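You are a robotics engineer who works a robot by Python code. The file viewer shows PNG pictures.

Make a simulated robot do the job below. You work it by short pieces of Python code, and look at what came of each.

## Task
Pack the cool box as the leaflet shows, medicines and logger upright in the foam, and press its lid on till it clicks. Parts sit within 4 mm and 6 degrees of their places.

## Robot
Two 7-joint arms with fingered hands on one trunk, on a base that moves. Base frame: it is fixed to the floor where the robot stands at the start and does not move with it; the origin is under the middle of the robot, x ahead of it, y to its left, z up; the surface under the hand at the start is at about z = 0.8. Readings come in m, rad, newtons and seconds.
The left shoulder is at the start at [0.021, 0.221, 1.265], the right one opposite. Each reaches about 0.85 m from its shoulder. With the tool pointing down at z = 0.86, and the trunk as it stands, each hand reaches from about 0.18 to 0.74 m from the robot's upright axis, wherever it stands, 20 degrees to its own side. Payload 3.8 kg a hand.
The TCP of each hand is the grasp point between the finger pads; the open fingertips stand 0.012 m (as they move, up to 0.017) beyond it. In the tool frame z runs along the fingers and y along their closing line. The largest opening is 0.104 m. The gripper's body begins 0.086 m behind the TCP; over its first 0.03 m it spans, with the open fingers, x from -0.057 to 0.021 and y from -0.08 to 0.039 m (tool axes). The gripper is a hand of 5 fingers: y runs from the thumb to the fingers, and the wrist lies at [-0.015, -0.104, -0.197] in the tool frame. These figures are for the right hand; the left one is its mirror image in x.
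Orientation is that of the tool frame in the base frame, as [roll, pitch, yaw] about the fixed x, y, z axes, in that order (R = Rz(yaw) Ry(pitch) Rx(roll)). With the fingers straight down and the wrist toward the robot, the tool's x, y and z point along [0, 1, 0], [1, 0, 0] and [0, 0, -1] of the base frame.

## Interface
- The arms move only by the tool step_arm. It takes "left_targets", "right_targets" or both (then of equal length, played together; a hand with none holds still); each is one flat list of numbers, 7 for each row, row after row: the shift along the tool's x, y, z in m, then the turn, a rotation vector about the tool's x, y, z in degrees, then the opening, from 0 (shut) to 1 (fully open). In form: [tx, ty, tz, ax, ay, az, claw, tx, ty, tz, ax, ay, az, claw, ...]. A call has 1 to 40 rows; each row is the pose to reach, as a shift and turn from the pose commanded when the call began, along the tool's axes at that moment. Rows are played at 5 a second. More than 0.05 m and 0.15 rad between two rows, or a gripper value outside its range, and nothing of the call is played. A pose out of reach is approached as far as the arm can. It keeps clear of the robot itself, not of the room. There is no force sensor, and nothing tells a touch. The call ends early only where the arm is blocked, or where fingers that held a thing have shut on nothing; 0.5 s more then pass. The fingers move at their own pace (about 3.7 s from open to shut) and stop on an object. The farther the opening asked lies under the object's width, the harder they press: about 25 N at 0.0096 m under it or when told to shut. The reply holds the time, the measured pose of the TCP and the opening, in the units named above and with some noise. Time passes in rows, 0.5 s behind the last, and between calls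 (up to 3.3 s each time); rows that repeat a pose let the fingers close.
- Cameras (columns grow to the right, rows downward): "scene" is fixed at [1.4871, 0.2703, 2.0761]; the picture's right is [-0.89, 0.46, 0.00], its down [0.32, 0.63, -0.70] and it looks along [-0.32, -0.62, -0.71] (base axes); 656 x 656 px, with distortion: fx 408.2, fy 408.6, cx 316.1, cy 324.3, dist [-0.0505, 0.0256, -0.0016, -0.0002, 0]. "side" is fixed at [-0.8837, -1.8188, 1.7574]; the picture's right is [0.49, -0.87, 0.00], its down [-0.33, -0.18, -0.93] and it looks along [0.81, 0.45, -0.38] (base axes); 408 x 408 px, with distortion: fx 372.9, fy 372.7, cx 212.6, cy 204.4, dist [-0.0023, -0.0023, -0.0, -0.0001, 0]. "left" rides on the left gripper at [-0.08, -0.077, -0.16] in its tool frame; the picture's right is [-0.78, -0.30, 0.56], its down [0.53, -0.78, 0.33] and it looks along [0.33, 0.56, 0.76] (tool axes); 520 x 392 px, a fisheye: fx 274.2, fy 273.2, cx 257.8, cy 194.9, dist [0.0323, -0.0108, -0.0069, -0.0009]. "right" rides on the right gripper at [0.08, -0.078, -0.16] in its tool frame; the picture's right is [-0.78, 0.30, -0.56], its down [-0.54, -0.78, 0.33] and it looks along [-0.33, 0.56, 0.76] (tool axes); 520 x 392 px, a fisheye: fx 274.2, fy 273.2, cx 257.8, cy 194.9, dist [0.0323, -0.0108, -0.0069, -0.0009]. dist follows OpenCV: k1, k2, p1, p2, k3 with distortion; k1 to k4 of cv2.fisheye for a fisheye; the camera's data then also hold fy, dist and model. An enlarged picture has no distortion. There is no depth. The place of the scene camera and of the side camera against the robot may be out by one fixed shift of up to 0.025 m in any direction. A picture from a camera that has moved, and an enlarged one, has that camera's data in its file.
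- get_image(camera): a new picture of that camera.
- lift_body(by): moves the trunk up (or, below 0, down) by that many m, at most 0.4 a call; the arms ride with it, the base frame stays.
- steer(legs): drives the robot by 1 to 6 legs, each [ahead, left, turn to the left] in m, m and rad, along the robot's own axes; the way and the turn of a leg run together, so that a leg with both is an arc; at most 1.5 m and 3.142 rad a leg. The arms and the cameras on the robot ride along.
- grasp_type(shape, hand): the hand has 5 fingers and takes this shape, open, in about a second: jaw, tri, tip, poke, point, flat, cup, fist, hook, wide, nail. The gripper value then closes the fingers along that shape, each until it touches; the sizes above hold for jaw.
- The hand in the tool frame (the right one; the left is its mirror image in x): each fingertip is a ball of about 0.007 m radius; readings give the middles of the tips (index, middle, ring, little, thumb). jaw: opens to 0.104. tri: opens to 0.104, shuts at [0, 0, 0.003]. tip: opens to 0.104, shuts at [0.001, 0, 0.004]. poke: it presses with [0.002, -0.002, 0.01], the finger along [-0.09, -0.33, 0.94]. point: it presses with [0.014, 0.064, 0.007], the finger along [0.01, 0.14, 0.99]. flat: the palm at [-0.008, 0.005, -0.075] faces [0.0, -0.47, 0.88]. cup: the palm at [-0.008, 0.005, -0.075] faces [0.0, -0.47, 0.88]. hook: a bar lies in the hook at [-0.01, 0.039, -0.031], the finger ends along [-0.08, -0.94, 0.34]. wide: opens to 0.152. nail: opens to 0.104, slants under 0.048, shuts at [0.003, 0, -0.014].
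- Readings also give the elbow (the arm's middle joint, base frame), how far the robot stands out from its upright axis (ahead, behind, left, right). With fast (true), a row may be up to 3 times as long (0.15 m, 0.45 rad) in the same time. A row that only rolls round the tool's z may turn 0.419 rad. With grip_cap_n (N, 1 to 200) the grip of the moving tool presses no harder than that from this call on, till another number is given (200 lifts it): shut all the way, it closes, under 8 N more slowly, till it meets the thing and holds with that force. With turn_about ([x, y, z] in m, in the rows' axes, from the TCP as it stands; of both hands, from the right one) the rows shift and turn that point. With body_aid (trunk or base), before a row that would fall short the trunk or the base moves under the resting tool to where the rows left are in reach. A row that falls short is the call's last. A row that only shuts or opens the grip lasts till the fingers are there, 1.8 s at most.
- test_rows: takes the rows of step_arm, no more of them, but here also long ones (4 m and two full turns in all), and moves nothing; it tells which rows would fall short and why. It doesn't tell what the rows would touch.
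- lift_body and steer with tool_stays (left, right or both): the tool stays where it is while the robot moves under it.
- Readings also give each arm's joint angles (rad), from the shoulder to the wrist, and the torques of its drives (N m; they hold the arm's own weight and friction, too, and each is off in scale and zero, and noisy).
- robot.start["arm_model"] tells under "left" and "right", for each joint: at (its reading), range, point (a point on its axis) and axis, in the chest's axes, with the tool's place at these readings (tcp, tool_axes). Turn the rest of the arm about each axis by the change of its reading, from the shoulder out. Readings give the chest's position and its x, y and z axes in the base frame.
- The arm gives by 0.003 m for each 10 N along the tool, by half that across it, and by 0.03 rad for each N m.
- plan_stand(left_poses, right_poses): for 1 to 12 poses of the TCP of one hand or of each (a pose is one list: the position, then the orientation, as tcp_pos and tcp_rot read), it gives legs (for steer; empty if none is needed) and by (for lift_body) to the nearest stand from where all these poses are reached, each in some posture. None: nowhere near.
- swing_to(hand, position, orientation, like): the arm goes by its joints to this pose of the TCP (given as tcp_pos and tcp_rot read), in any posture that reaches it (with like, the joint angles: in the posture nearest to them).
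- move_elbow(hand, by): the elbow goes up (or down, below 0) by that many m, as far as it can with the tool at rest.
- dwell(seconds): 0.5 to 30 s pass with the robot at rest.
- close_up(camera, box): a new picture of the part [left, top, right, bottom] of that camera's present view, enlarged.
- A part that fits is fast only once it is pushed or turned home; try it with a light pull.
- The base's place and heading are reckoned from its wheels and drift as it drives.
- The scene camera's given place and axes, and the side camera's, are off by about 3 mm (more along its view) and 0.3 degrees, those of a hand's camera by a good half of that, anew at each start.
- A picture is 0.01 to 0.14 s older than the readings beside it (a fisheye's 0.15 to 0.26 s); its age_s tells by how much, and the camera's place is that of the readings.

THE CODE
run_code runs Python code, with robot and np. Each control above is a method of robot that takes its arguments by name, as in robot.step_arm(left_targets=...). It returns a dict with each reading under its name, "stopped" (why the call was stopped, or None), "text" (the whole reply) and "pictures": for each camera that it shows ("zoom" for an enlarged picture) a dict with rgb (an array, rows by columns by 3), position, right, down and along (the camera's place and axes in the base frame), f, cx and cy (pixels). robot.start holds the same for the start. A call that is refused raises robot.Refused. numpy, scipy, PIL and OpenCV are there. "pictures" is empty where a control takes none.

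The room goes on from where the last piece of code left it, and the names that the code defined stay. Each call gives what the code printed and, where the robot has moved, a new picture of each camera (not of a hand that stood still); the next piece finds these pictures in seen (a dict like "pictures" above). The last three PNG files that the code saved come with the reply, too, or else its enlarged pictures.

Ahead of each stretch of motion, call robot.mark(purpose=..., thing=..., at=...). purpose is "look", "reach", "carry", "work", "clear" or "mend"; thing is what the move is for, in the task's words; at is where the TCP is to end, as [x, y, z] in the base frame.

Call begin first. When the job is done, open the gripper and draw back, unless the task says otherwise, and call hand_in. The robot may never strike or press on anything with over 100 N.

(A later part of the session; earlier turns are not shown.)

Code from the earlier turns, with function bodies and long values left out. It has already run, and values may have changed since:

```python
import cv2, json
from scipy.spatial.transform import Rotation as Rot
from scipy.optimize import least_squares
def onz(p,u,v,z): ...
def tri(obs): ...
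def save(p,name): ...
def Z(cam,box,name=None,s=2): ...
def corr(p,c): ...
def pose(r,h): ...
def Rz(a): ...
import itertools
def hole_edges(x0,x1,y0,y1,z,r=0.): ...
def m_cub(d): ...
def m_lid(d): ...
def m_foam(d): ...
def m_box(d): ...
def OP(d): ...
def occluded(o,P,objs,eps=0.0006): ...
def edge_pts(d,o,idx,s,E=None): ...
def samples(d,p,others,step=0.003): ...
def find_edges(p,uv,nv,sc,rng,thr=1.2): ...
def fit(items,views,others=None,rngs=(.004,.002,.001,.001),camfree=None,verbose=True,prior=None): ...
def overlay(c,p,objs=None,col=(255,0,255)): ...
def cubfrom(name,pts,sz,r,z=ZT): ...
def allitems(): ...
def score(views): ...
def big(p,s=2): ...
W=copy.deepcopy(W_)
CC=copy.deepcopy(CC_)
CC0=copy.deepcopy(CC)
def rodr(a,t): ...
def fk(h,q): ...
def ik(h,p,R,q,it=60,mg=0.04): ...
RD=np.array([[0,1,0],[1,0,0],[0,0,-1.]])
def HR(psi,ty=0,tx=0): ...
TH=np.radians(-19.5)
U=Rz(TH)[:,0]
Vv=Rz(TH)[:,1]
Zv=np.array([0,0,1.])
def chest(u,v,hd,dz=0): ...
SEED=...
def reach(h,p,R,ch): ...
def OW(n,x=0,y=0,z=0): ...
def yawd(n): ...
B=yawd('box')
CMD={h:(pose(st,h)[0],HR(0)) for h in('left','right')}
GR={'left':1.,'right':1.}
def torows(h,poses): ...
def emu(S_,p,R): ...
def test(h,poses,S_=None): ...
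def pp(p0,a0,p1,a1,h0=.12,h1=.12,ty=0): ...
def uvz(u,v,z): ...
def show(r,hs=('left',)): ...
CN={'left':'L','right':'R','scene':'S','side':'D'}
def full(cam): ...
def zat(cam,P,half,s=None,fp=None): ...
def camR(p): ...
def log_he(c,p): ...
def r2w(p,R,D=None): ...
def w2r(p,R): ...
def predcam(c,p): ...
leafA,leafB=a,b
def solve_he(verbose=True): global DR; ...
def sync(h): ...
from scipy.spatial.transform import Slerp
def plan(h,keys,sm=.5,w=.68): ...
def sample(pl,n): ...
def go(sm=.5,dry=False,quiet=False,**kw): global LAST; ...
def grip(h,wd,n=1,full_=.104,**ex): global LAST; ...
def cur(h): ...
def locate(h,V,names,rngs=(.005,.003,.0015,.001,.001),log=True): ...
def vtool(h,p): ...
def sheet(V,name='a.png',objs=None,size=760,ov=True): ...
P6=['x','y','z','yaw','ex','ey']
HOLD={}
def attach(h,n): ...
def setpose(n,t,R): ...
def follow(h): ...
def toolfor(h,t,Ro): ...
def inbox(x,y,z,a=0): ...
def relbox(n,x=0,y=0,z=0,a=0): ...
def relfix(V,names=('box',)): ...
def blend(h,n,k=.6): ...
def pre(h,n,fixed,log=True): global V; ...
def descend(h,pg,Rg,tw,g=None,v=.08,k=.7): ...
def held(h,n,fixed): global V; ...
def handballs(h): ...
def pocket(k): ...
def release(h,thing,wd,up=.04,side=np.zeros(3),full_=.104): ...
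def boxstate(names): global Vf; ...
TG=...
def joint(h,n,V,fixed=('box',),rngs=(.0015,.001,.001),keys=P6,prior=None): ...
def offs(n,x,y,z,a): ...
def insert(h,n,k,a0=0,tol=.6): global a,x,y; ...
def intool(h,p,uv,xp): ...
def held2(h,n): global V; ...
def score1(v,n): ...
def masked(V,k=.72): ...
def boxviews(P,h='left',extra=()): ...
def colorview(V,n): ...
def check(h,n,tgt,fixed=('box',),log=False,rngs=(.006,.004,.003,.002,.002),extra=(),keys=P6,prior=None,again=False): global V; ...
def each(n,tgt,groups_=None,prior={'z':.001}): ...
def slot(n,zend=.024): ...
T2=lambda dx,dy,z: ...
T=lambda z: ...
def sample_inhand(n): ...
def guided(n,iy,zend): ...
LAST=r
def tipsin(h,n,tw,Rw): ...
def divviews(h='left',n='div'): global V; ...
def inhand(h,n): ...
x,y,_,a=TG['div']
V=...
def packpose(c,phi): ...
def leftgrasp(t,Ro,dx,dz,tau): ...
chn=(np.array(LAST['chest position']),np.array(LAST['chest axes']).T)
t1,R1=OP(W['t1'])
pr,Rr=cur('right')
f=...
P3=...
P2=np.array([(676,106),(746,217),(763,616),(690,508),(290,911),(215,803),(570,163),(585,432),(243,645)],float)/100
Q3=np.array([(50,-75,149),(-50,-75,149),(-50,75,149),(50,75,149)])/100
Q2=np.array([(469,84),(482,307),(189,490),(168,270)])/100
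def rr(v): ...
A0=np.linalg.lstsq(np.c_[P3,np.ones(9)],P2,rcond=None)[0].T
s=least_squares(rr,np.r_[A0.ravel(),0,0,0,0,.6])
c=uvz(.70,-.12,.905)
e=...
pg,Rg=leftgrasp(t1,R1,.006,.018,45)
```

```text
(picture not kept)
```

```python
GP=(.004,.020,47)
pg,Rg=leftgrasp(t1,R1,*GP);p,R=cur('left')
robot.mark(purpose='reach',thing='top cool pack',at=pg.tolist())
r=robot.grasp_type(shape='tri',hand='left');LAST=r;GR['left']=1.
keys=[(p+.02*Zv+.03*U+.04*Vv,HR(B-170,4),.095/.104,.16),(uvz(.70,-.06,.985),HR(-135,30),.06/.104,.18),(pg-.09*Rg[:,2]+.01*Zv,Rg,.042/.104,.15)]
r=go(left=keys,sm=.6)
tw,Rw=pre('left','t1',['box'],log=False);twL=tw-cur('left')[0]
sheet([V[0],V[-1]],size=450)
Ps,Rs=uvz(.60,-.42,1.06),HR(-5);q0=np.array(LAST['right_joint angles'])
for seed in([1.6,.6,-1.6,2.0,1.1,-1.2,1.3],[2.0,.7,-2.0,2.0,1.4,-1.0,1.5],[1.3,.5,-1.2,2.0,.8,-1.5,1.]):
    q1,e=ik('right',chn[1].T@(Ps-chn[0]),chn[1].T@Rs,seed);print(q1.round(2),e)
    for k in np.linspace(0,1,6):
        t_,R_,P_,_=fk('right',q0+k*(q1-q0));t_=chn[0]+chn[1]@t_;el=chn[0]+chn[1]@P_[3];R_=chn[1]@R_
        print('  ',np.round([t_@U,t_@Vv,t_[2]],2),R_[:,2].round(2),np.round([el@U,el@Vv,el[2]],2))
```

```text
t 204.1 stopped None
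left pos [ 0.7242 -0.2294  0.9456] err mm [ 2.9  0.5 -0.5] rot err deg [-0.12 -0.05  0.01] w 0.0402
  q [1.635, 1.569, -1.888, 2.005, 1.525, -0.271, -1.175] tau [10.06, 2.35, 6.99, 0.89, 0.06, 1.06, 0.29]
  tips [[-8.2, 27.2, 3.3], [8.5, 27.7, 4.6], [25.0, -7.1, -56.7], [36.5, -8.1, -63.5], [-0.1, -27.1, 3.1]]
  elbow [[0.4608, 0.1768, 1.1942]] chest z 1.2068
t1  | L:138/0.17
box  | 
L [ 0.0021 -0.0033  0.0011  0.0079  0.0005 -0.0119]
left seen-commanded mm [-1.5  0.9  0.3] deg [ 0.4   0.04 -0.42]
[ 1.71  1.02 -1.47  2.01  1.37 -1.11  0.49] 1.2452175776446811e-05
   [ 0.38 -0.7   0.99] [ 0.  0. -1.] [ 0.11 -0.55  1.43]
   [ 0.4  -0.74  0.99] [ 0.19 -0.08 -0.98] [ 0.03 -0.59  1.37]
   [ 0.45 -0.71  0.97] [ 0.28 -0.03 -0.96] [ 0.01 -0.63  1.28]
   [ 0.53 -0.63  0.97] [ 0.29  0.09 -0.95] [ 0.06 -0.66  1.21]
   [ 0.59 -0.52  1.  ] [ 0.18  0.15 -0.97] [ 0.14 -0.66  1.18]
   [ 0.6  -0.42  1.06] [ 0.  0. -1.] [ 0.23 -0.65  1.22]
[ 1.99  1.01 -1.79  2.01  1.45 -0.98  0.52] 4.248643962088497e-05
   [ 0.38 -0.7   0.99] [ 0.  0. -1.] [ 0.11 -0.55  1.43]
   [ 0.4  -0.74  0.99] [ 0.22 -0.06 -0.97] [ 0.02 -0.59  1.36]
   [ 0.45 -0.71  0.96] [ 0.35  0.02 -0.94] [ 0.01 -0.63  1.27]
   [ 0.53 -0.62  0.97] [ 0.36  0.16 -0.92] [ 0.06 -0.66  1.2 ]
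   [ 0.59 -0.5   1.01] [ 0.22  0.21 -0.95] [ 0.15 -0.66  1.2 ]
   [ 0.6  -0.42  1.06] [ 0.  0. -1.] [ 0.23 -0.64  1.26]
[ 1.33  0.95 -1.04  2.01  1.23 -1.3   0.44] 1.8726283126455437e-05
   [ 0.38 -0.7   0.99] [ 0.  0. -1.] [ 0.11 -0.55  1.43]
   [ 0.42 -0.73  0.98] [ 0.14 -0.1  -0.98] [ 0.04 -0.6   1.37]
   [ 0.47 -0.71  0.97] [ 0.2  -0.08 -0.98] [ 0.03 -0.64  1.28]
   [ 0.53 -0.64  0.97] [ 0.2   0.01 -0.98] [ 0.07 -0.66  1.2 ]
   [ 0.58 -0.54  1.  ] [ 0.12  0.07 -0.99] [ 0.15 -0.66  1.16]
   [ 0.6  -0.42  1.06] [ 0.  0. -1.] [ 0.24 -0.64  1.16]
at 204 s; pictures: scene, left, side, a.png
```

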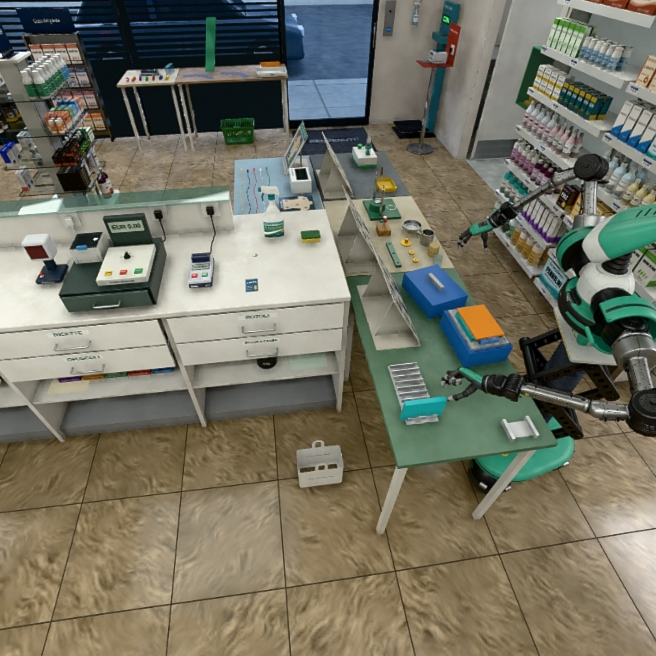

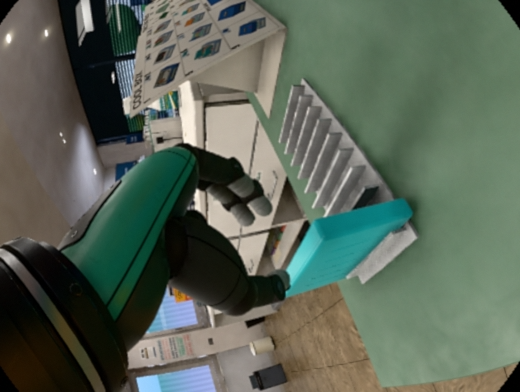

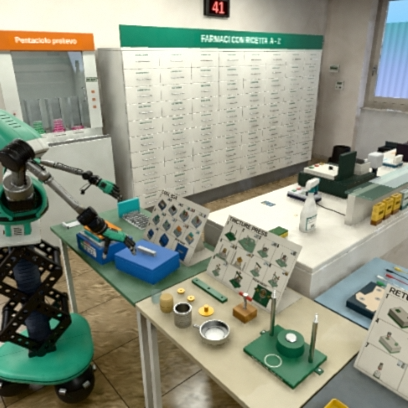

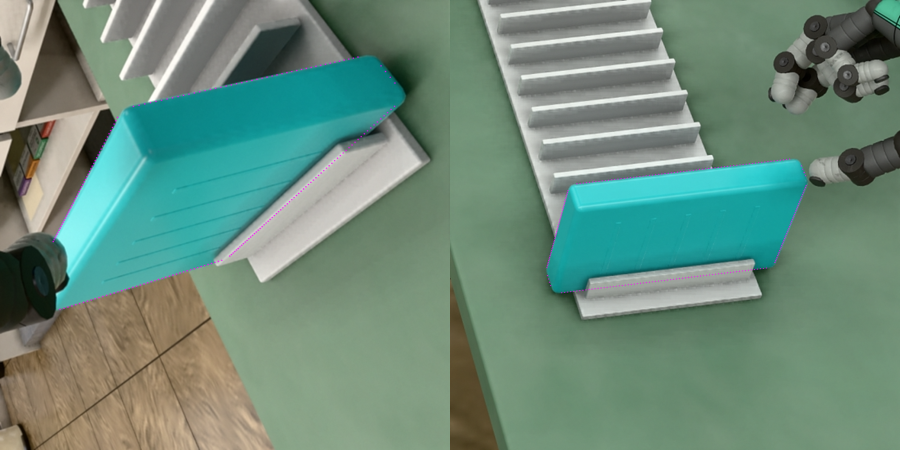

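```python
robot.mark(purpose='reach',thing='top cool pack',at=uvz(.70,-.12,.905).tolist())
r=robot.swing_to(hand='right',position=Ps.tolist(),orientation=Rot.from_matrix(Rs).as_euler('xyz').tolist(),like=[1.71,1.02,-1.47,2.01,1.37,-1.11,0.49]);print(r['stopped'])
r=robot.grasp_type(shape='wide',hand='right');LAST=r;GR['right']=1.
CMD['right']=sync('right');sl=sync('left');print('left cmd diff',sl[0]-CMD['left'][0],Rot.from_matrix(sl[1]@CMD['left'][1].T).as_rotvec(degrees=True));show(r,('left','right'));print(r['right_elbow'],r['chest position'])
fr=full('right');predcam('R',fr);V=masked([('R',Z('right',b_)) for b_ in([20,120,170,270],[110,0,250,140],[180,260,320,391],[20,220,170,370])])
locate('right',V,['box','lid','t1','div'])
pr,Rr=cur('right')
for c,phi in((uvz(.70,-.12,.905),-80),(uvz(.70,-.14,.905),-70)):
    th_,Rh=packpose(c,phi);ph,Rhh=leftgrasp(th_,Rh,*GP);RR=HR(-19.5+phi+90)
    L=[(pg,Rg,.3),(pg+.05*Zv,Rg,.19),(ph,Rhh,.19),(ph,Rhh,.19),(ph,Rhh,.3),(ph-.1*Rhh[:,2]+.03*Vv,Rhh,.3),(ph-.1*Rhh[:,2]+.03*Vv,Rhh,.3)]
    Rw_=[(pr,Rr,1)]*2+[(c+.07*Zv,RR,.8),(c,RR,.8),(c,RR,.65),(c,RR,.65),(OW('box',z=.14),HR(B),.65)]
    t=robot.test_rows(left_targets=torows('left',f(L)),right_targets=torows('right',f(Rw_)))['text'];print(phi,[l for l in t.split('\n') if 'fingertips' not in l])
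save(np.zeros((8,8,3),np.uint8),'a.png')
```

```text
None
left cmd diff [ 0.0007 -0.0003  0.0004] [-0.0265  0.0121 -0.0073]
t 208.4 stopped None
left pos [ 0.7239 -0.2295  0.9458] err mm [ 2.6  0.4 -0.3] rot err deg [-0.01 -0.09 -0.09] w 0.0409
  q [1.635, 1.569, -1.89, 2.005, 1.52, -0.271, -1.171] tau [10.35, 1.28, 6.47, 0.13, 0.04, 1.06, 0.15]
  tips [[-8.5, 28.7, 4.5], [8.5, 27.7, 4.6], [25.0, -7.1, -56.7], [36.6, -8.6, -61.8], [-0.8, -29.2, 3.8]]
right pos [ 0.4265 -0.596   1.0587] err mm [ 0.8  0.1 -1.2] rot err deg [0.18 0.13 0.08] w 0.151
  q [1.646, 1.007, -1.403, 2.0, 1.347, -1.136, 0.489] tau [12.65, 0.59, 7.79, -0.04, -0.36, 0.76, 0.05]
  tips [[5.8, 81.3, -12.7], [-11.5, 81.5, -12.4], [-27.5, 82.3, -16.2], [-44.7, 74.7, -34.2], [0.2, -83.0, -14.8]]
[0.007, -0.688, 1.2095] [0.1009, -0.1935, 1.2076]
box  | R:230/0.07 R:12/0.22 R:332/0.12
lid  | R:92/0.15 R:69/0.12
t1  | R:41/0.04
div  | R:77/0.10 R:106/0.14
R [-0.0006 -0.0027  0.0022 -0.0006  0.0035 -0.0084]
right seen-commanded mm [0.2 0.2 0.1] deg [0.18 0.26 0.  ]
-80 ['every row is in reach']
-70 ['left hand would fall short: row 6, 7 (row 6: joint 4 at its end (1 is at the shoulder); short by 0.009 m and 0.0 rad; the last pose is in reach with the trunk moved by 0.05 m; with body_aid the robot looks for a place from which the rows are in reach)']
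at 208 s; pictures: scene, right, side, a.png
```

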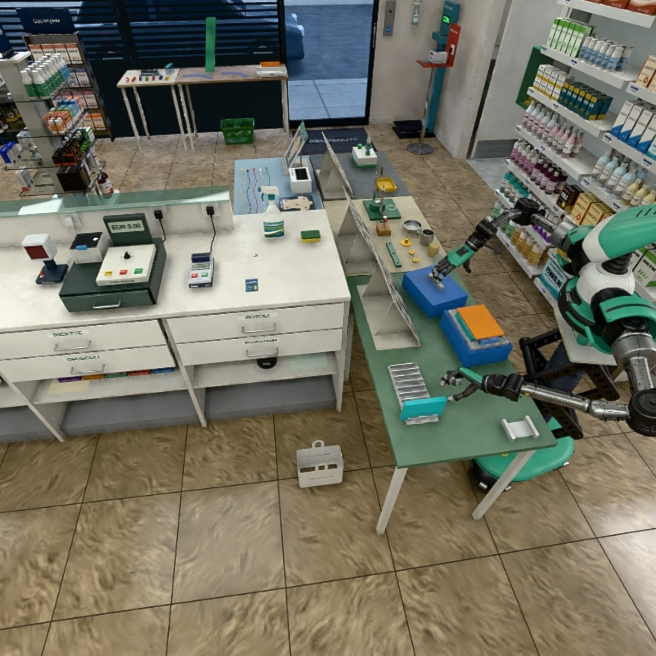

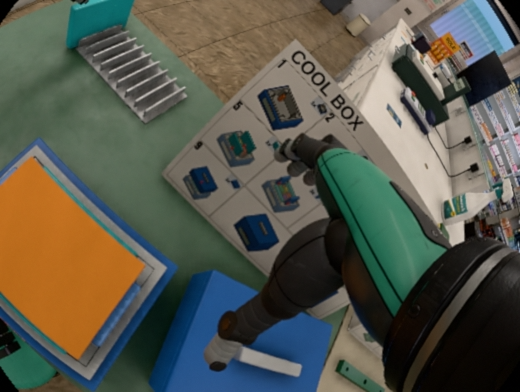

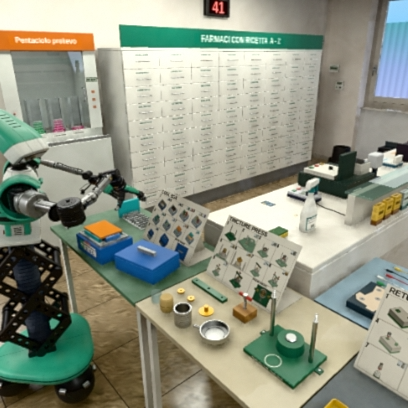

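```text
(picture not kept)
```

```python
c=uvz(.70,-.12,.905);phi=-80;th_,Rh=packpose(c,phi);ph,Rhh=leftgrasp(th_,Rh,*GP);RR=HR(-19.5+phi+90)
robot.mark(purpose='reach',thing='top cool pack',at=pg.tolist())
r=go(left=[(pg-.03*Rg[:,2],Rg,.036/.104,.1),(pg,Rg,.032/.104,.06)],sm=.4,quiet=True)
r=grip('left',.011,2,grip_cap_n=10)
ok=held2('left','t1');assert .014<r['left_grip_width']<.022 and np.linalg.norm(OW('t1')-t1)<.005
setpose('t1',t1,R1);attach('left','t1')
Rm=Slerp([0,1],Rot.from_matrix([Rg,Rhh]))(.5).as_matrix()
KL=[(pg+.055*Zv,Rg,None,.07),((pg+ph)/2+.055*Zv,Rm,None,.12),(ph,Rhh,None,.1)]
KR=[(uvz(.64,-.27,1.06),HR(-8),.9,.06),(c+.085*Zv-.03*Vv,RR,.8,.07)]
_,tr_,Rr_=HOLD['left'];Cn=np.array(list(itertools.product((-.075,.075),(-.01,.01),(0,.1))))
print('lowest corner',[round(float(((Cn@Rr_.T+tr_)@R_.T+p_)[:,2].min()),3) for p_,R_,g in sample(plan('left',KL),14)])
r=go(left=KL,right=KR,sm=.6)
follow('left')
def passviews():
    global V
    fl=full('left');fr=full('right');predcam('L',fl);predcam('R',fr);P=OW('t1',z=.05)
    for k in 'SD': CC[k]=CC0[k].copy()
    V=masked([zat('right',P,95,fp=fr),zat('left',P,95,fp=fl),zat('scene',P+.02*Zv,40),zat('side',P+.02*Zv,26)])
passviews();sheet(V,size=600,objs=[W['t1']])
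```

```text
t 212.1 stopped None
left pos [ 0.7833 -0.2501  0.8748] err mm [-0.3  1.1  0.1] rot err deg [-0.01 -0.09 -0.1 ] w 0.0181
  q [1.319, 1.307, -1.702, 1.625, 2.176, -0.175, -1.857] tau [13.36, 5.3, 7.01, -0.02, 0.23, 0.64, 0.16]
  tips [[-7.4, 14.1, 3.3], [7.2, 13.5, 3.4], [25.6, -6.9, -63.3], [35.7, -6.4, -68.0], [-0.4, -16.0, 2.1]]
t1 x=788.2(0.1) y=-257.5(0.1) yaw=-19.0(0.1) | D:81/0.12 S:104/0.21
moved mm [0.3 0.6 0. ]
edge share 0.7241379310344828
lowest corner [0.811, 0.829, 0.849, 0.856, 0.854, 0.855, 0.859, 0.866, 0.87, 0.872, 0.878, 0.885, 0.892, 0.895]
t 218.8 stopped None
left pos [ 0.6019 -0.3351  0.9033] err mm [ 1.2  0.1 -1.3] rot err deg [-0.17  0.13  0.24] w 0.018
  q [1.464, 1.241, -2.066, 2.25, -0.051, -0.707, -1.585] tau [12.27, 2.63, 6.62, 2.28, -0.96, 0.19, -0.05]
  tips [[-9.5, 15.3, 3.2], [9.0, 14.7, 4.1], [25.4, -4.2, -65.6], [37.5, -5.2, -70.7], [-0.7, -15.3, 2.3]]
right pos [ 0.6101 -0.3712  0.9899] err mm [ 0.1 -0.6  0.3] rot err deg [-0.11  0.11  0.07] w 0.1234
  q [1.607, 0.075, -1.566, 1.438, 0.998, -1.176, 0.988] tau [16.05, 0.11, 7.91, 0.69, -0.56, 0.5, 0.0]
  tips [[5.5, 67.1, -3.1], [-11.0, 67.9, -1.6], [-27.3, 68.2, -4.2], [-42.6, 65.2, -24.8], [0.4, -67.7, -4.1]]
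  elbow [[0.5141, 0.1068, 1.1688], [0.2388, -0.5637, 1.1909]] chest z 1.2078
at 219 s; pictures: scene, right, left, side, a.png
```

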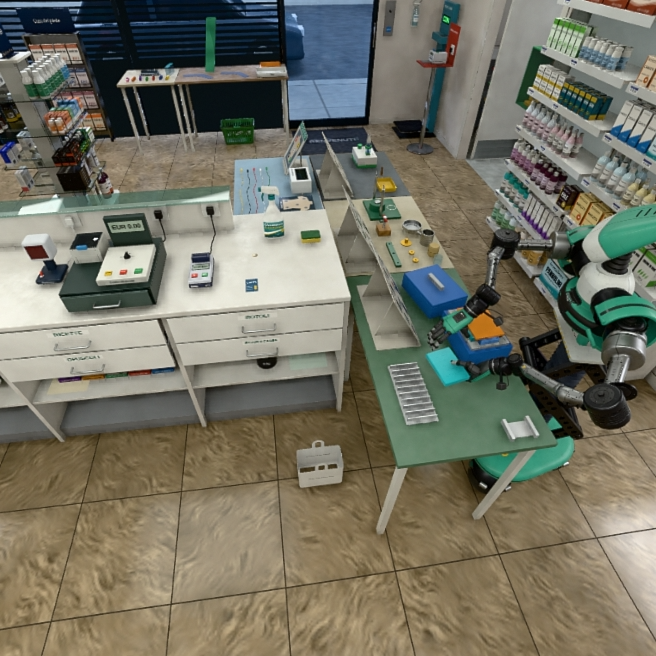

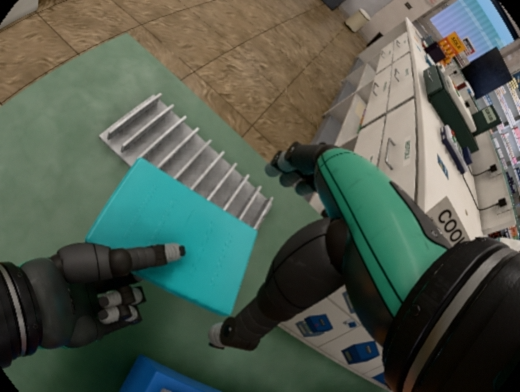

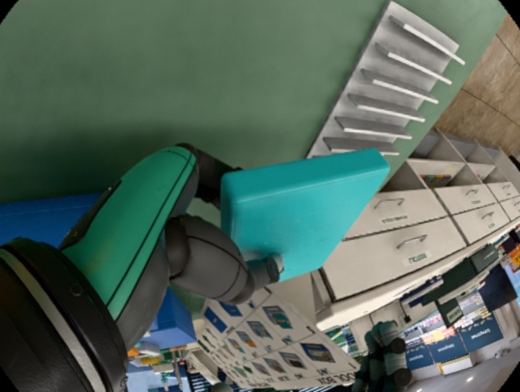

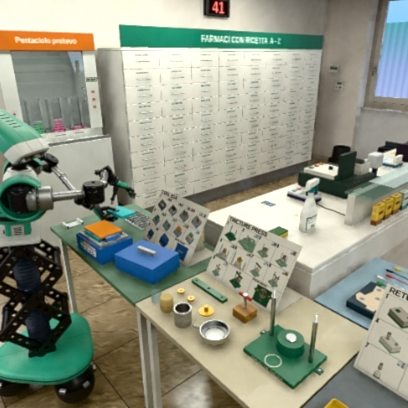

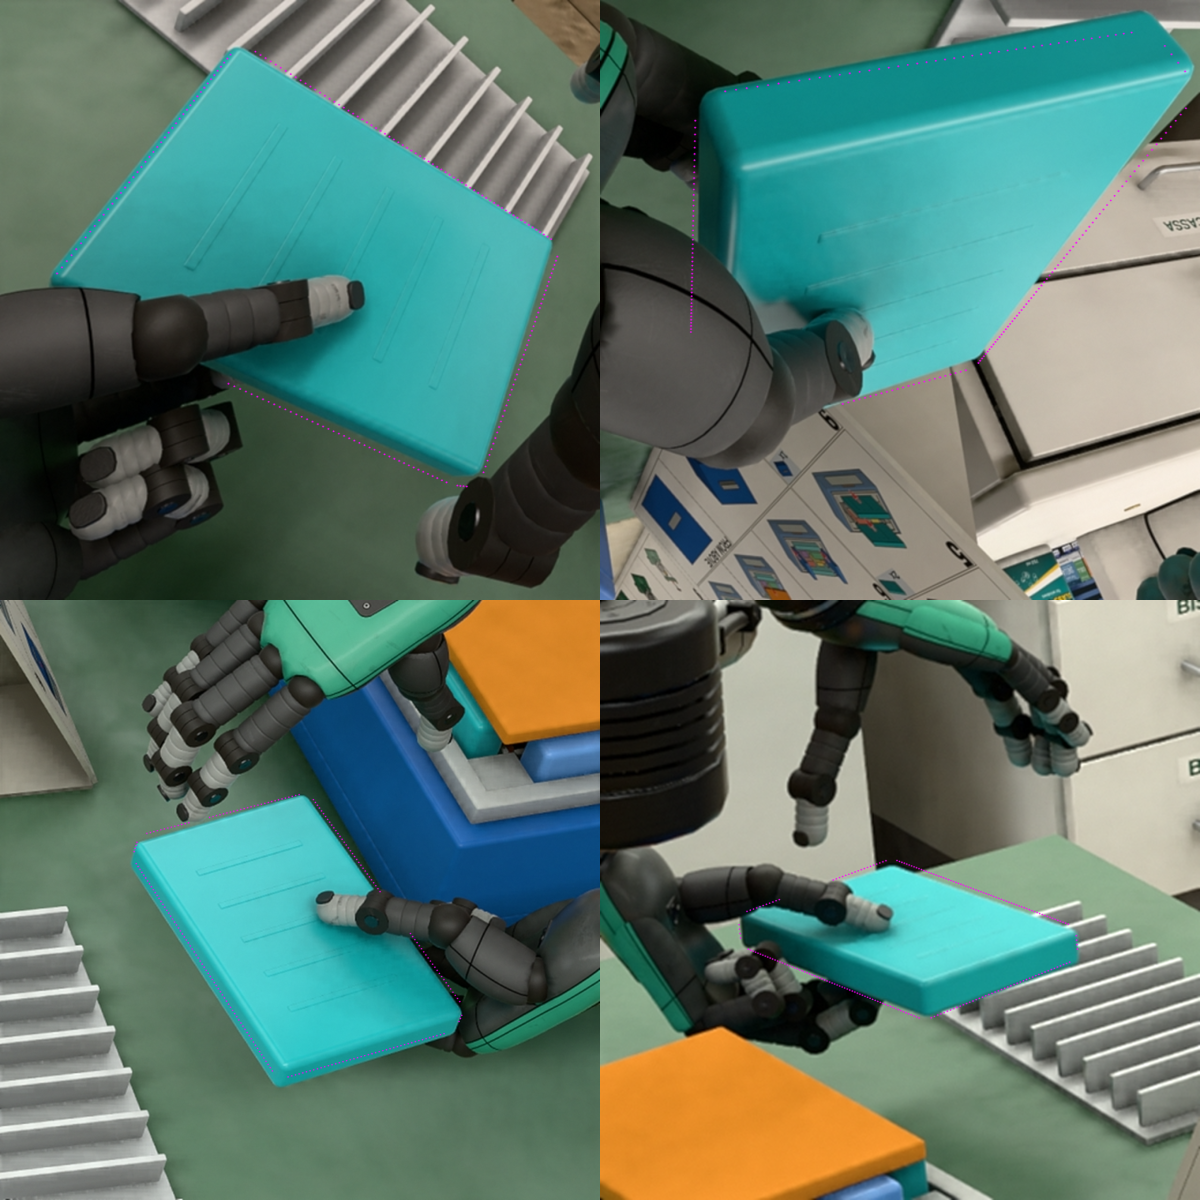

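```python
t,Ro=OP(W['t1']);cc=t+Ro@np.array([0,0,.05])
W['t1'].update(sx=.1,sy=.15,sz=.02);Rf=np.stack([-Ro[:,2],-Ro[:,0],Ro[:,1]],1);print(np.linalg.det(Rf));setpose('t1',cc-Rf[:,2]*.01,Rf)
def fitpack(keys=P6):
    fit([(W['t1'],P6)],colorview(V[2:],'t1'),rngs=(.008,.005,.003,.002),verbose=False);fit([(W['t1'],keys)],V[2:],rngs=(.001,.001))
    for i,k in enumerate('RL'):
        fit([(W['t1'],[])],colorview(V[i:i+1],'t1'),rngs=(.005,.003,.002),camfree={k:(.001,.003)},verbose=False)
    fit([(W['t1'],keys)],V,rngs=(.001,.001),camfree={'R':(.001,.003),'L':(.001,.003)})
    for h in('left','right'):
        tw,Rw=vtool(h,[v for v in V if v[0]==CN[h]][0][1]);print(h,'seen-cmd',((tw-cur(h)[0])*1000).round(1));inhand(h,'t1')
fitpack(P6+['sx'])
t,Ro=OP(W['t1']);sR=1040/600;sD=1224/600
for uv in((243,447),(232,405),(205,505),(213,465),(205,355)):
    print(uv,[(Ro.T@(onz(corr(V[0][1],CC['R']),uv[0]*sR,uv[1]*sR,z_)-t)*1000).round(0) for z_ in(.89,.905,.94)])
print('ring/little pts',[(Ro.T@(tri([(corr(V[0][1],CC['R']),a_[0]*sR,a_[1]*sR),(corr(V[3][1],CC['D']),(b_[0]-600)*sD,(b_[1]-600)*sD)])[0]-t)*1000).round(0) for a_,b_ in(((167,497),(750,968)),((190,512),(768,1003)))])
sheet([V[0],V[3]],size=500,objs=[W['t1']])
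```

```text
1.0000000000000002
t1 x=621.0(0.1) y=-345.5(0.1) z=893.0(0.1) yaw=-9.2(0.1) ex=-0.0(0.1) ey=2.6(0.1) sx=100.0(0.1) | S:148/0.05 D:139/0.10
t1 x=621.0(0.1) y=-345.5(0.1) z=893.0(0.1) yaw=-9.2(0.1) ex=-0.0(0.1) ey=2.6(0.1) sx=100.0(0.1) | R:140/0.04 L:116/0.06 S:148/0.05 D:139/0.10
R [-0.0008 -0.0039  0.0032  0.0014 -0.0003 -0.0094]
L [ 0.0022 -0.0063 -0.      0.0003 -0.0007 -0.0109]
left seen-cmd [ 1.2  0.2 -0.2]
in hand [-12.5  11.8  15.7] [ 92.   42.8 -86.6]
tips in t1 [[-10.6, 7.1, -3.9], [-23.5, -6.1, -4.0], [-83.7, 33.7, 12.5], [-96.1, 29.2, 13.0], [-19.0, 1.6, 26.3]]
right seen-cmd [-0.4 -0.1  0.5]
in hand [31.1  6.8 97.5] [-0.5  2.5  0.3]
tips in t1 [[55.7, -26.8, 102.9], [56.5, -43.3, 101.3], [56.6, -59.6, 103.8], [52.7, -75.0, 124.1], [-79.0, -31.2, 98.0]]
(243, 447) [array([-66.,  -0.,  -6.]), array([-68.,   2.,   9.]), array([-72.,   9.,  44.])]
(232, 405) [array([-56.,   9.,  -5.]), array([-58.,  12.,   9.]), array([-64.,  17.,  44.])]
(205, 505) [array([-85.,   2.,  -7.]), array([-85.,   4.,   8.]), array([-87.,  10.,  43.])]
(213, 465) [array([-74.,   5.,  -6.]), array([-75.,   8.,   9.]), array([-78.,  13.,  44.])]
(205, 355) [array([-46.,  25.,  -5.]), array([-48.,  26.,  10.]), array([-55.,  29.,  45.])]
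ring/little pts [array([-87.,  16.,  15.]), array([-87.,   5.,  -1.])]
at 219 s; pictures: a.png
```

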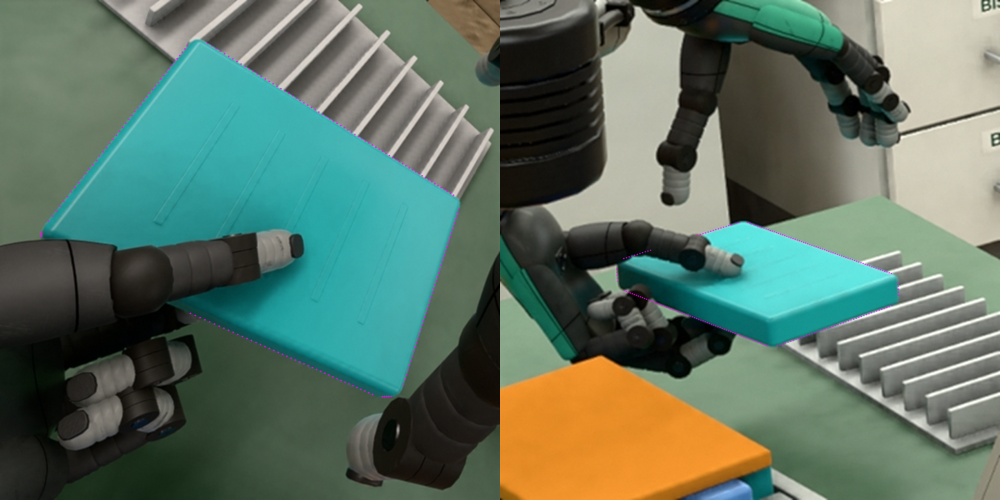

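```python
t,Ro=OP(W['t1']);RR=Ro@RD;off=vtool('right',V[0][1])[0]-cur('right')[0]
PR=lambda x_,y_,z_:t+Ro@np.array([x_,y_,z_])-.5*off
robot.mark(purpose='reach',thing='top cool pack',at=PR(0,-.004,.0128).tolist())
r=go(right=[(PR(0,-.013,.04),RR,.77,.09),(PR(0,-.004,.0128),RR,.75,.045)],sm=.4)
passviews();fitpack();sheet([V[0],V[3]],size=500,objs=[W['t1']])
```

```text
t 221.0 stopped None
right pos [ 0.6218 -0.3457  0.9063] err mm [ 0.6 -0.7  1.1] rot err deg [ 0.08 -0.18  0.1 ] w 0.1136
  q [1.468, -0.054, -1.641, 1.262, 0.906, -1.089, 0.993] tau [15.19, -1.91, 7.2, 1.11, -0.6, 0.49, 0.02]
  tips [[6.7, 63.5, 0.1], [-10.9, 64.5, 1.6], [-26.8, 65.5, -1.9], [-42.9, 62.0, -22.7], [0.4, -63.1, -0.1]]
  elbow [[0.2563, -0.5296, 1.1504]] chest z 1.2078
t1 x=620.9(0.1) y=-345.5(0.1) z=893.3(0.1) yaw=-9.3(0.1) ex=-0.1(0.1) ey=2.7(0.1) | S:81/0.05 D:126/0.14
t1 x=620.9(0.1) y=-345.5(0.1) z=893.3(0.1) yaw=-9.3(0.1) ex=-0.1(0.1) ey=2.7(0.1) | R:43/0.06 L:74/0.07 S:81/0.04 D:126/0.14
R [ 0.0003 -0.0039  0.0027  0.001   0.0006 -0.0072]
L [ 0.0023 -0.0063  0.     -0.0007  0.0013 -0.0101]
left seen-cmd [ 1.  -0.2  0.2]
in hand [-12.8  11.8  15.4] [ 91.9  42.9 -86.7]
tips in t1 [[-10.6, 6.7, -3.9], [-23.5, -6.5, -3.9], [-83.8, 33.2, 12.7], [-96.2, 28.7, 13.2], [-18.9, 1.2, 26.4]]
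right seen-cmd [-0.1 -0.1  0.9]
in hand [ 4.  -0.2 13.1] [-0.1  0.2 -0.2]
tips in t1 [[63.7, 2.9, 13.2], [64.7, -14.7, 11.7], [65.8, -30.6, 15.1], [62.3, -46.8, 35.9], [-62.9, -3.9, 13.1]]
at 221 s; pictures: scene, right, side, a.png
```

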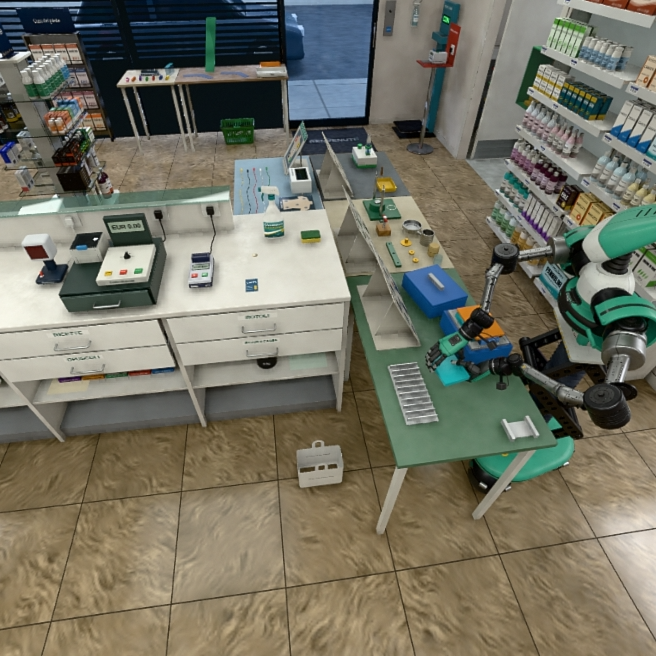

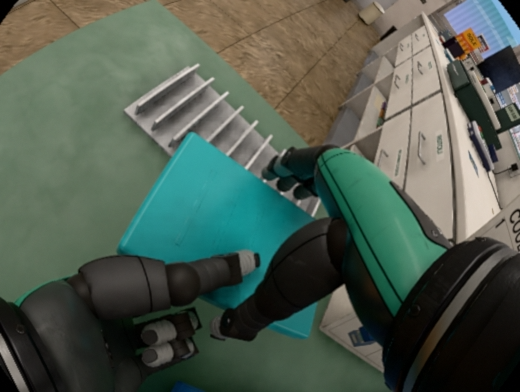

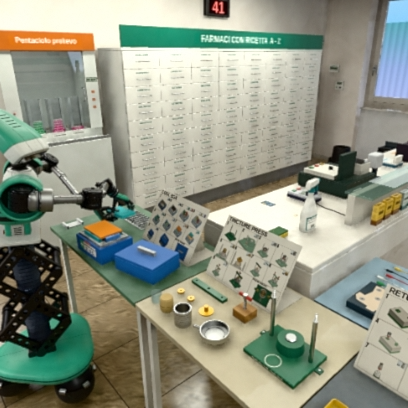

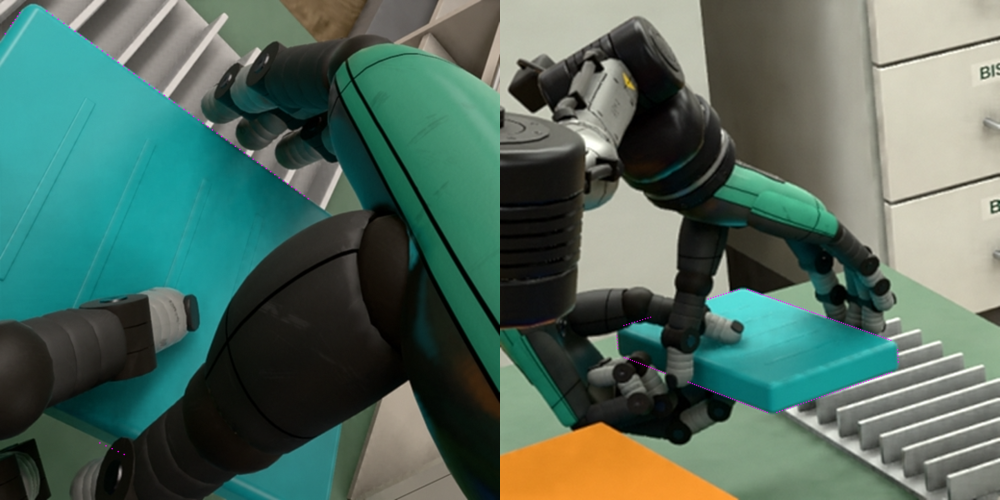

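```python
r=grip('right',.090,2,full_=.152,grip_cap_n=11)
passviews();fitpack()
assert .095<r['right_grip_width']<.103
robot.mark(purpose='clear',thing='top cool pack',at=uvz(.66,.08,.95).tolist())
r=grip('left',.032,2)
passviews();fitpack();sheet([V[0],V[3]],size=450,objs=[W['t1']])
```

```text
t 222.3 stopped None
right pos [ 0.6215 -0.345   0.9057] err mm [ 0.3 -0.   0.5] rot err deg [ 0.07 -0.23  0.04] w 0.0991
  q [1.47, -0.052, -1.639, 1.265, 0.908, -1.091, 0.991] tau [15.47, -1.07, 6.91, 0.35, -0.9, 0.44, 0.06]
  tips [[5.4, 57.3, 2.9], [-10.8, 55.8, 4.2], [-26.7, 56.1, 0.3], [-42.9, 52.2, -16.5], [0.3, -56.7, 2.4]]
t1 x=622.1(0.1) y=-345.8(0.1) z=892.2(0.1) yaw=-9.0(0.1) ex=-1.3(0.1) ey=2.4(0.1) | S:87/0.04 D:124/0.18
t1 x=622.1(0.1) y=-345.8(0.1) z=892.2(0.1) yaw=-9.0(0.1) ex=-1.3(0.1) ey=2.4(0.1) | R:26/0.12 L:62/0.07 S:87/0.04 D:126/0.20
R [-0.0003 -0.0043  0.0016  0.0011  0.0027 -0.0078]
L [ 0.0012 -0.0062 -0.0009 -0.0003  0.0031 -0.0103]
left seen-cmd [ 1.8 -0.6 -0.5]
in hand [-13.1  12.3  15.6] [ 90.3  42.8 -87.2]
tips in t1 [[-11.2, 5.1, -4.4], [-24.0, -6.5, -3.5], [-84.0, 33.0, 14.4], [-96.4, 28.5, 14.8], [-19.2, 0.6, 26.9]]
right seen-cmd [ 0.7 -0.6 -0.3]
in hand [ 4.2  0.2 13.1] [-1.3 -0.3 -0. ]
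tips in t1 [[57.2, 1.0, 9.9], [55.7, -15.2, 8.2], [56.0, -31.2, 11.8], [52.2, -47.7, 28.2], [-56.8, -4.2, 10.9]]
t 224.0 stopped None
left pos [ 0.6032 -0.3356  0.9034] err mm [ 2.5 -0.4 -1.2] rot err deg [-0.17 -0.08  0.24] w 0.0323
  q [1.464, 1.241, -2.066, 2.251, -0.052, -0.709, -1.585] tau [10.99, 2.86, 5.36, 1.94, -0.61, 0.13, 0.15]
  tips [[-9.3, 23.3, 4.2], [9.4, 22.8, 4.6], [25.1, -7.1, -56.1], [37.4, -7.2, -62.7], [-0.3, -24.3, 2.3]]
t1 x=622.6(0.1) y=-346.9(0.1) z=889.8(0.1) yaw=-9.2(0.1) ex=-3.8(0.1) ey=2.9(0.1) | S:83/0.04 D:114/0.13
t1 x=622.6(0.1) y=-346.9(0.1) z=889.8(0.1) yaw=-9.2(0.1) ex=-3.8(0.1) ey=2.9(0.1) | R:25/0.16 L:61/0.06 S:83/0.05 D:113/0.12
R [-0.0003 -0.0047  0.0017  0.0003  0.0026 -0.008 ]
L [ 0.0011 -0.0056 -0.0002  0.0005  0.0018 -0.01  ]
left seen-cmd [ 1.1 -0.5  0.7]
in hand [-13.4  15.9  17.2] [ 88.   42.9 -87. ]
tips in t1 [[-11.6, 7.3, -7.4], [-25.0, -5.8, -8.3], [-79.0, 25.9, 21.8], [-92.5, 22.4, 21.2], [-21.3, -0.8, 39.5]]
right seen-cmd [ 0.6 -0.7 -1.2]
in hand [ 3.4  1.  14.5] [-3.7 -0.2 -0.1]
tips in t1 [[57.4, 2.1, 10.9], [56.5, -15.0, 9.3], [55.9, -32.0, 12.1], [51.4, -48.1, 27.7], [-57.2, -3.6, 11.5]]
at 224 s; pictures: scene, right, left, side, a.png
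```

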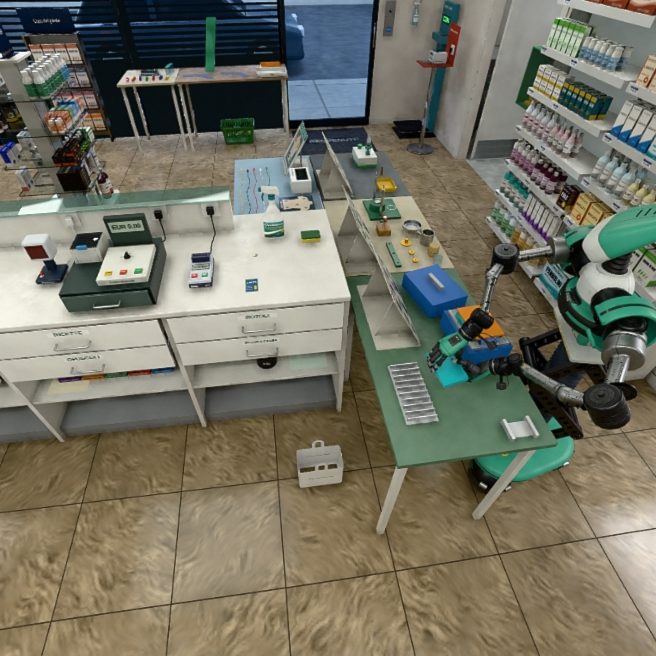

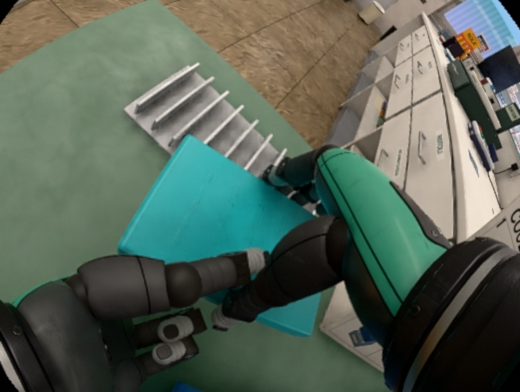

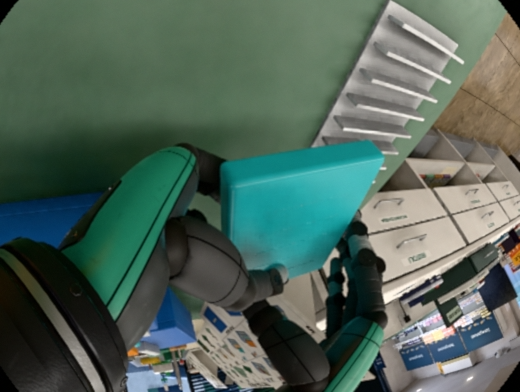

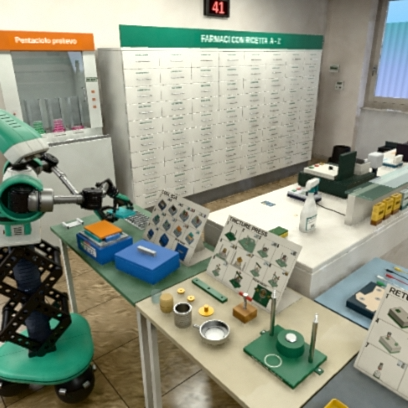

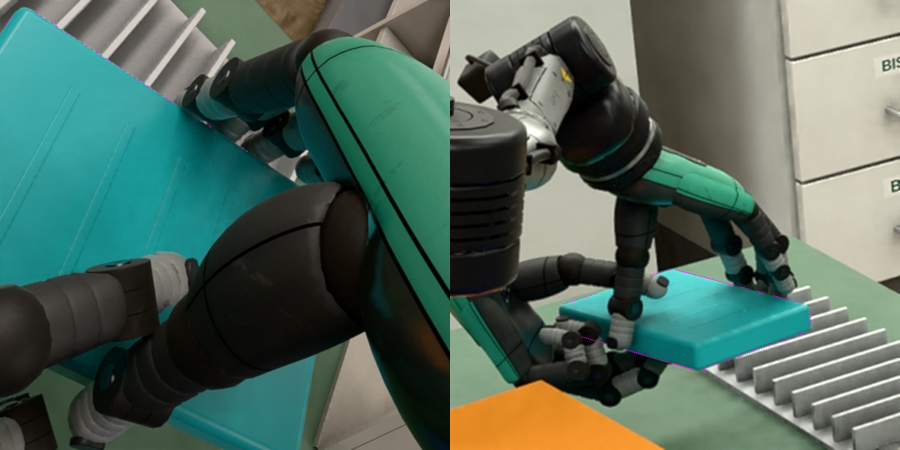

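```python
print(LAST['right_joint torques'])
r=grip('right',.090,1,full_=.152,grip_cap_n=15)
p,R=cur('left');t,Ro=OP(W['t1']);wd=Rz(TH+np.radians(112))[:,0]
r=go(left=[(p-.005*Zv+.006*wd,R,None,.03)],sm=.2);show(r,('right',))
passviews();fitpack();save(np.zeros((8,8,3),np.uint8),'a.png')
```

```text
[16.99, -1.4, 8.22, 1.31, -0.76, 0.58, 0.1]
t 225.1 stopped None
right pos [ 0.6213 -0.344   0.9056] err mm [0.1 1.  0.4] rot err deg [ 0.07 -0.23  0.21] w 0.0974
  q [1.468, -0.052, -1.641, 1.265, 0.906, -1.091, 0.995] tau [17.19, -1.27, 8.41, 1.43, -0.81, 0.49, 0.11]
  tips [[6.2, 57.5, 3.4], [-10.5, 54.8, 4.3], [-27.5, 55.8, 0.8], [-42.9, 52.2, -16.5], [0.0, -57.3, 1.4]]
t 226.7 stopped None
left pos [ 0.6013 -0.33    0.8999] err mm [ 0.9 -0.8  0.3] rot err deg [-0.16  0.    0.18] w 0.0323
  q [1.449, 1.253, -2.068, 2.251, -0.079, -0.702, -1.574] tau [11.35, 2.63, 5.19, 2.35, -0.54, 0.07, 0.13]
  tips [[-9.3, 23.3, 4.2], [9.4, 22.8, 4.6], [24.6, -7.0, -55.6], [37.0, -9.0, -61.1], [-0.3, -24.3, 2.3]]
  elbow [[0.5104, 0.1106, 1.1684]] chest z 1.2078
t 226.7 stopped None
right pos [ 0.6213 -0.3443  0.9056] err mm [0.1 0.7 0.4] rot err deg [-0.04 -0.22  0.21] w 0.0995
  q [1.468, -0.052, -1.641, 1.265, 0.906, -1.091, 0.995] tau [16.77, -1.83, 7.97, 1.32, -0.76, 0.61, 0.09]
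  tips [[6.4, 58.4, 2.3], [-11.1, 57.0, 3.6], [-27.8, 56.8, 0.6], [-42.9, 52.2, -16.5], [-0.4, -54.0, 2.7]]
t1 x=622.2(0.1) y=-346.9(0.1) z=890.2(0.1) yaw=-9.3(0.1) ex=-4.2(0.1) ey=3.2(0.1) | S:86/0.04 D:128/0.15
t1 x=622.2(0.1) y=-346.9(0.1) z=890.2(0.1) yaw=-9.3(0.1) ex=-4.3(0.1) ey=3.2(0.1) | R:30/0.13 L:63/0.12 S:86/0.05 D:127/0.13
R [ 0.0002 -0.0044  0.0024  0.0023  0.0006 -0.0103]
L [ 0.0023 -0.0054  0.0008  0.0054 -0.0014 -0.012 ]
left seen-cmd [1.7 0.1 0.8]
in hand [-9.2 10.6 22.4] [ 87.4  42.9 -86.5]
tips in t1 [[-11.8, 14.4, -12.0], [-25.2, 1.4, -13.3], [-78.6, 32.6, 17.0], [-91.5, 28.1, 18.0], [-21.7, 5.6, 34.6]]
right seen-cmd [ 0.6 -0.5 -0.4]
in hand [ 3.1  0.6 14.9] [-4.3  0.  -0.2]
tips in t1 [[57.8, 2.5, 12.9], [56.5, -14.8, 10.2], [56.3, -31.7, 12.0], [51.8, -48.1, 27.9], [-54.6, -4.7, 11.9]]
at 227 s; pictures: scene, left, side, a.png
```

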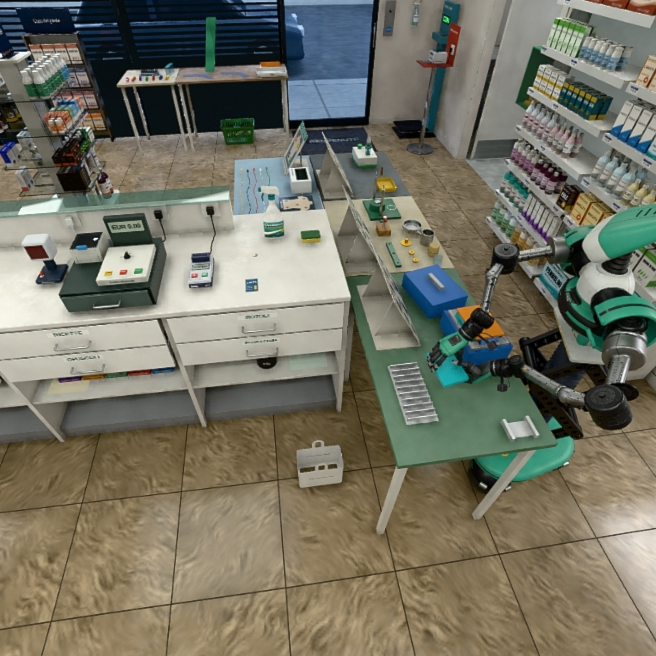

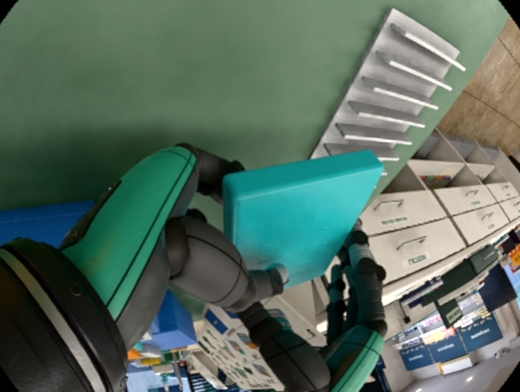

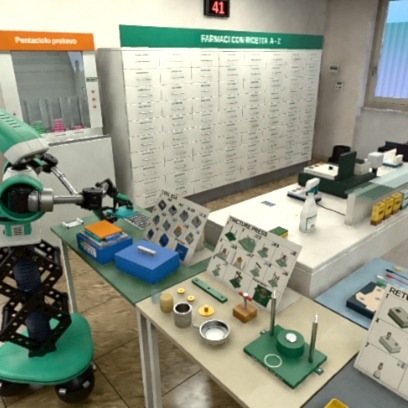

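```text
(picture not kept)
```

```python
HOLD.pop('left',None);attach('right','t1');t,Ro=OP(W['t1']);p,R=cur('left');wd=Ro@np.array([-.2,.98,0])
r=go(left=[(p+.14*wd,R,None,.14)],sm=.35,quiet=True)
TG['t1']=(0,0,.129,0);x,y,_,a=TG['t1'];T=lambda z:toolfor('right',*inbox(x,y,z,a));p,R=cur('right')
robot.mark(purpose='carry',thing='top cool pack',at=T(.129)[0].tolist())
r=go(right=[(p+.06*Zv-.03*U-.02*Vv,R,None,.1),(*T(.16),None,.14),(*T(.141),None,.05)],sm=.6)
check('right','t1',(x,y,.141,a),fixed=('box','div'),log=True);inhand('right','t1');sheet([V[4],V[5]],size=550,objs=[W['t1'],W['div']])
```

```text
t 233.1 stopped None
right pos [ 0.3668 -0.4541  0.9562] err mm [-0.2  1.4 -0.8] rot err deg [-0.2   0.02 -0.  ] w 0.0982
  q [1.475, 0.946, -1.593, 2.442, 0.794, -1.229, 1.253] tau [10.79, 0.05, 7.31, 1.62, -1.02, 0.58, 0.11]
  tips [[4.8, 57.7, 3.1], [-10.6, 57.0, 3.8], [-27.8, 56.8, 0.6], [-42.9, 52.2, -16.5], [-0.4, -54.0, 2.7]]
  elbow [[0.0199, -0.685, 1.1673]] chest z 1.2074
S shift mm [-0.07  0.04  0.14]; D shift mm [ 0.19 -0.11 -0.14]; 
t1 x=368.4(0.1) y=-454.7(0.1) z=943.0(0.1) yaw=-15.5(0.1) ex=0.3(0.1) ey=0.3(0.1) | R:58/0.07 R:42/0.06 R:31/0.05 R:13/0.03 S:103/0.08 D:123/0.10 S:103/0.06
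box  | R:23/0.18 R:168/0.08 R:203/0.14 R:115/0.09 S:543/0.11 D:429/0.12 S:14/0.07
div  | R:20/0.06 R:42/0.12 R:51/0.17 R:35/0.34 S:211/0.32 D:187/0.52 S:72/0.31
R [-0.0017 -0.0032  0.0023  0.0004 -0.0003 -0.0061]
right seen-commanded mm [-0.8  0.4  0.9] deg [-0.2  -0.03  0.07] in hand [ 2.7  2.  15.3] [-3.8  0.4 -0.2]
t1 off target: bottom mm [-0.1  0.1  0.8] turn deg [0.24 0.43 0.11]
in hand [ 2.7  2.  15.3] [-3.8  0.4 -0.2]
tips in t1 [[55.6, 1.4, 12.7], [54.9, -13.9, 11.0], [54.8, -31.3, 13.0], [50.1, -47.5, 29.0], [-56.1, -4.1, 12.0]]
at 233 s; pictures: scene, right, left, side, a.png
```

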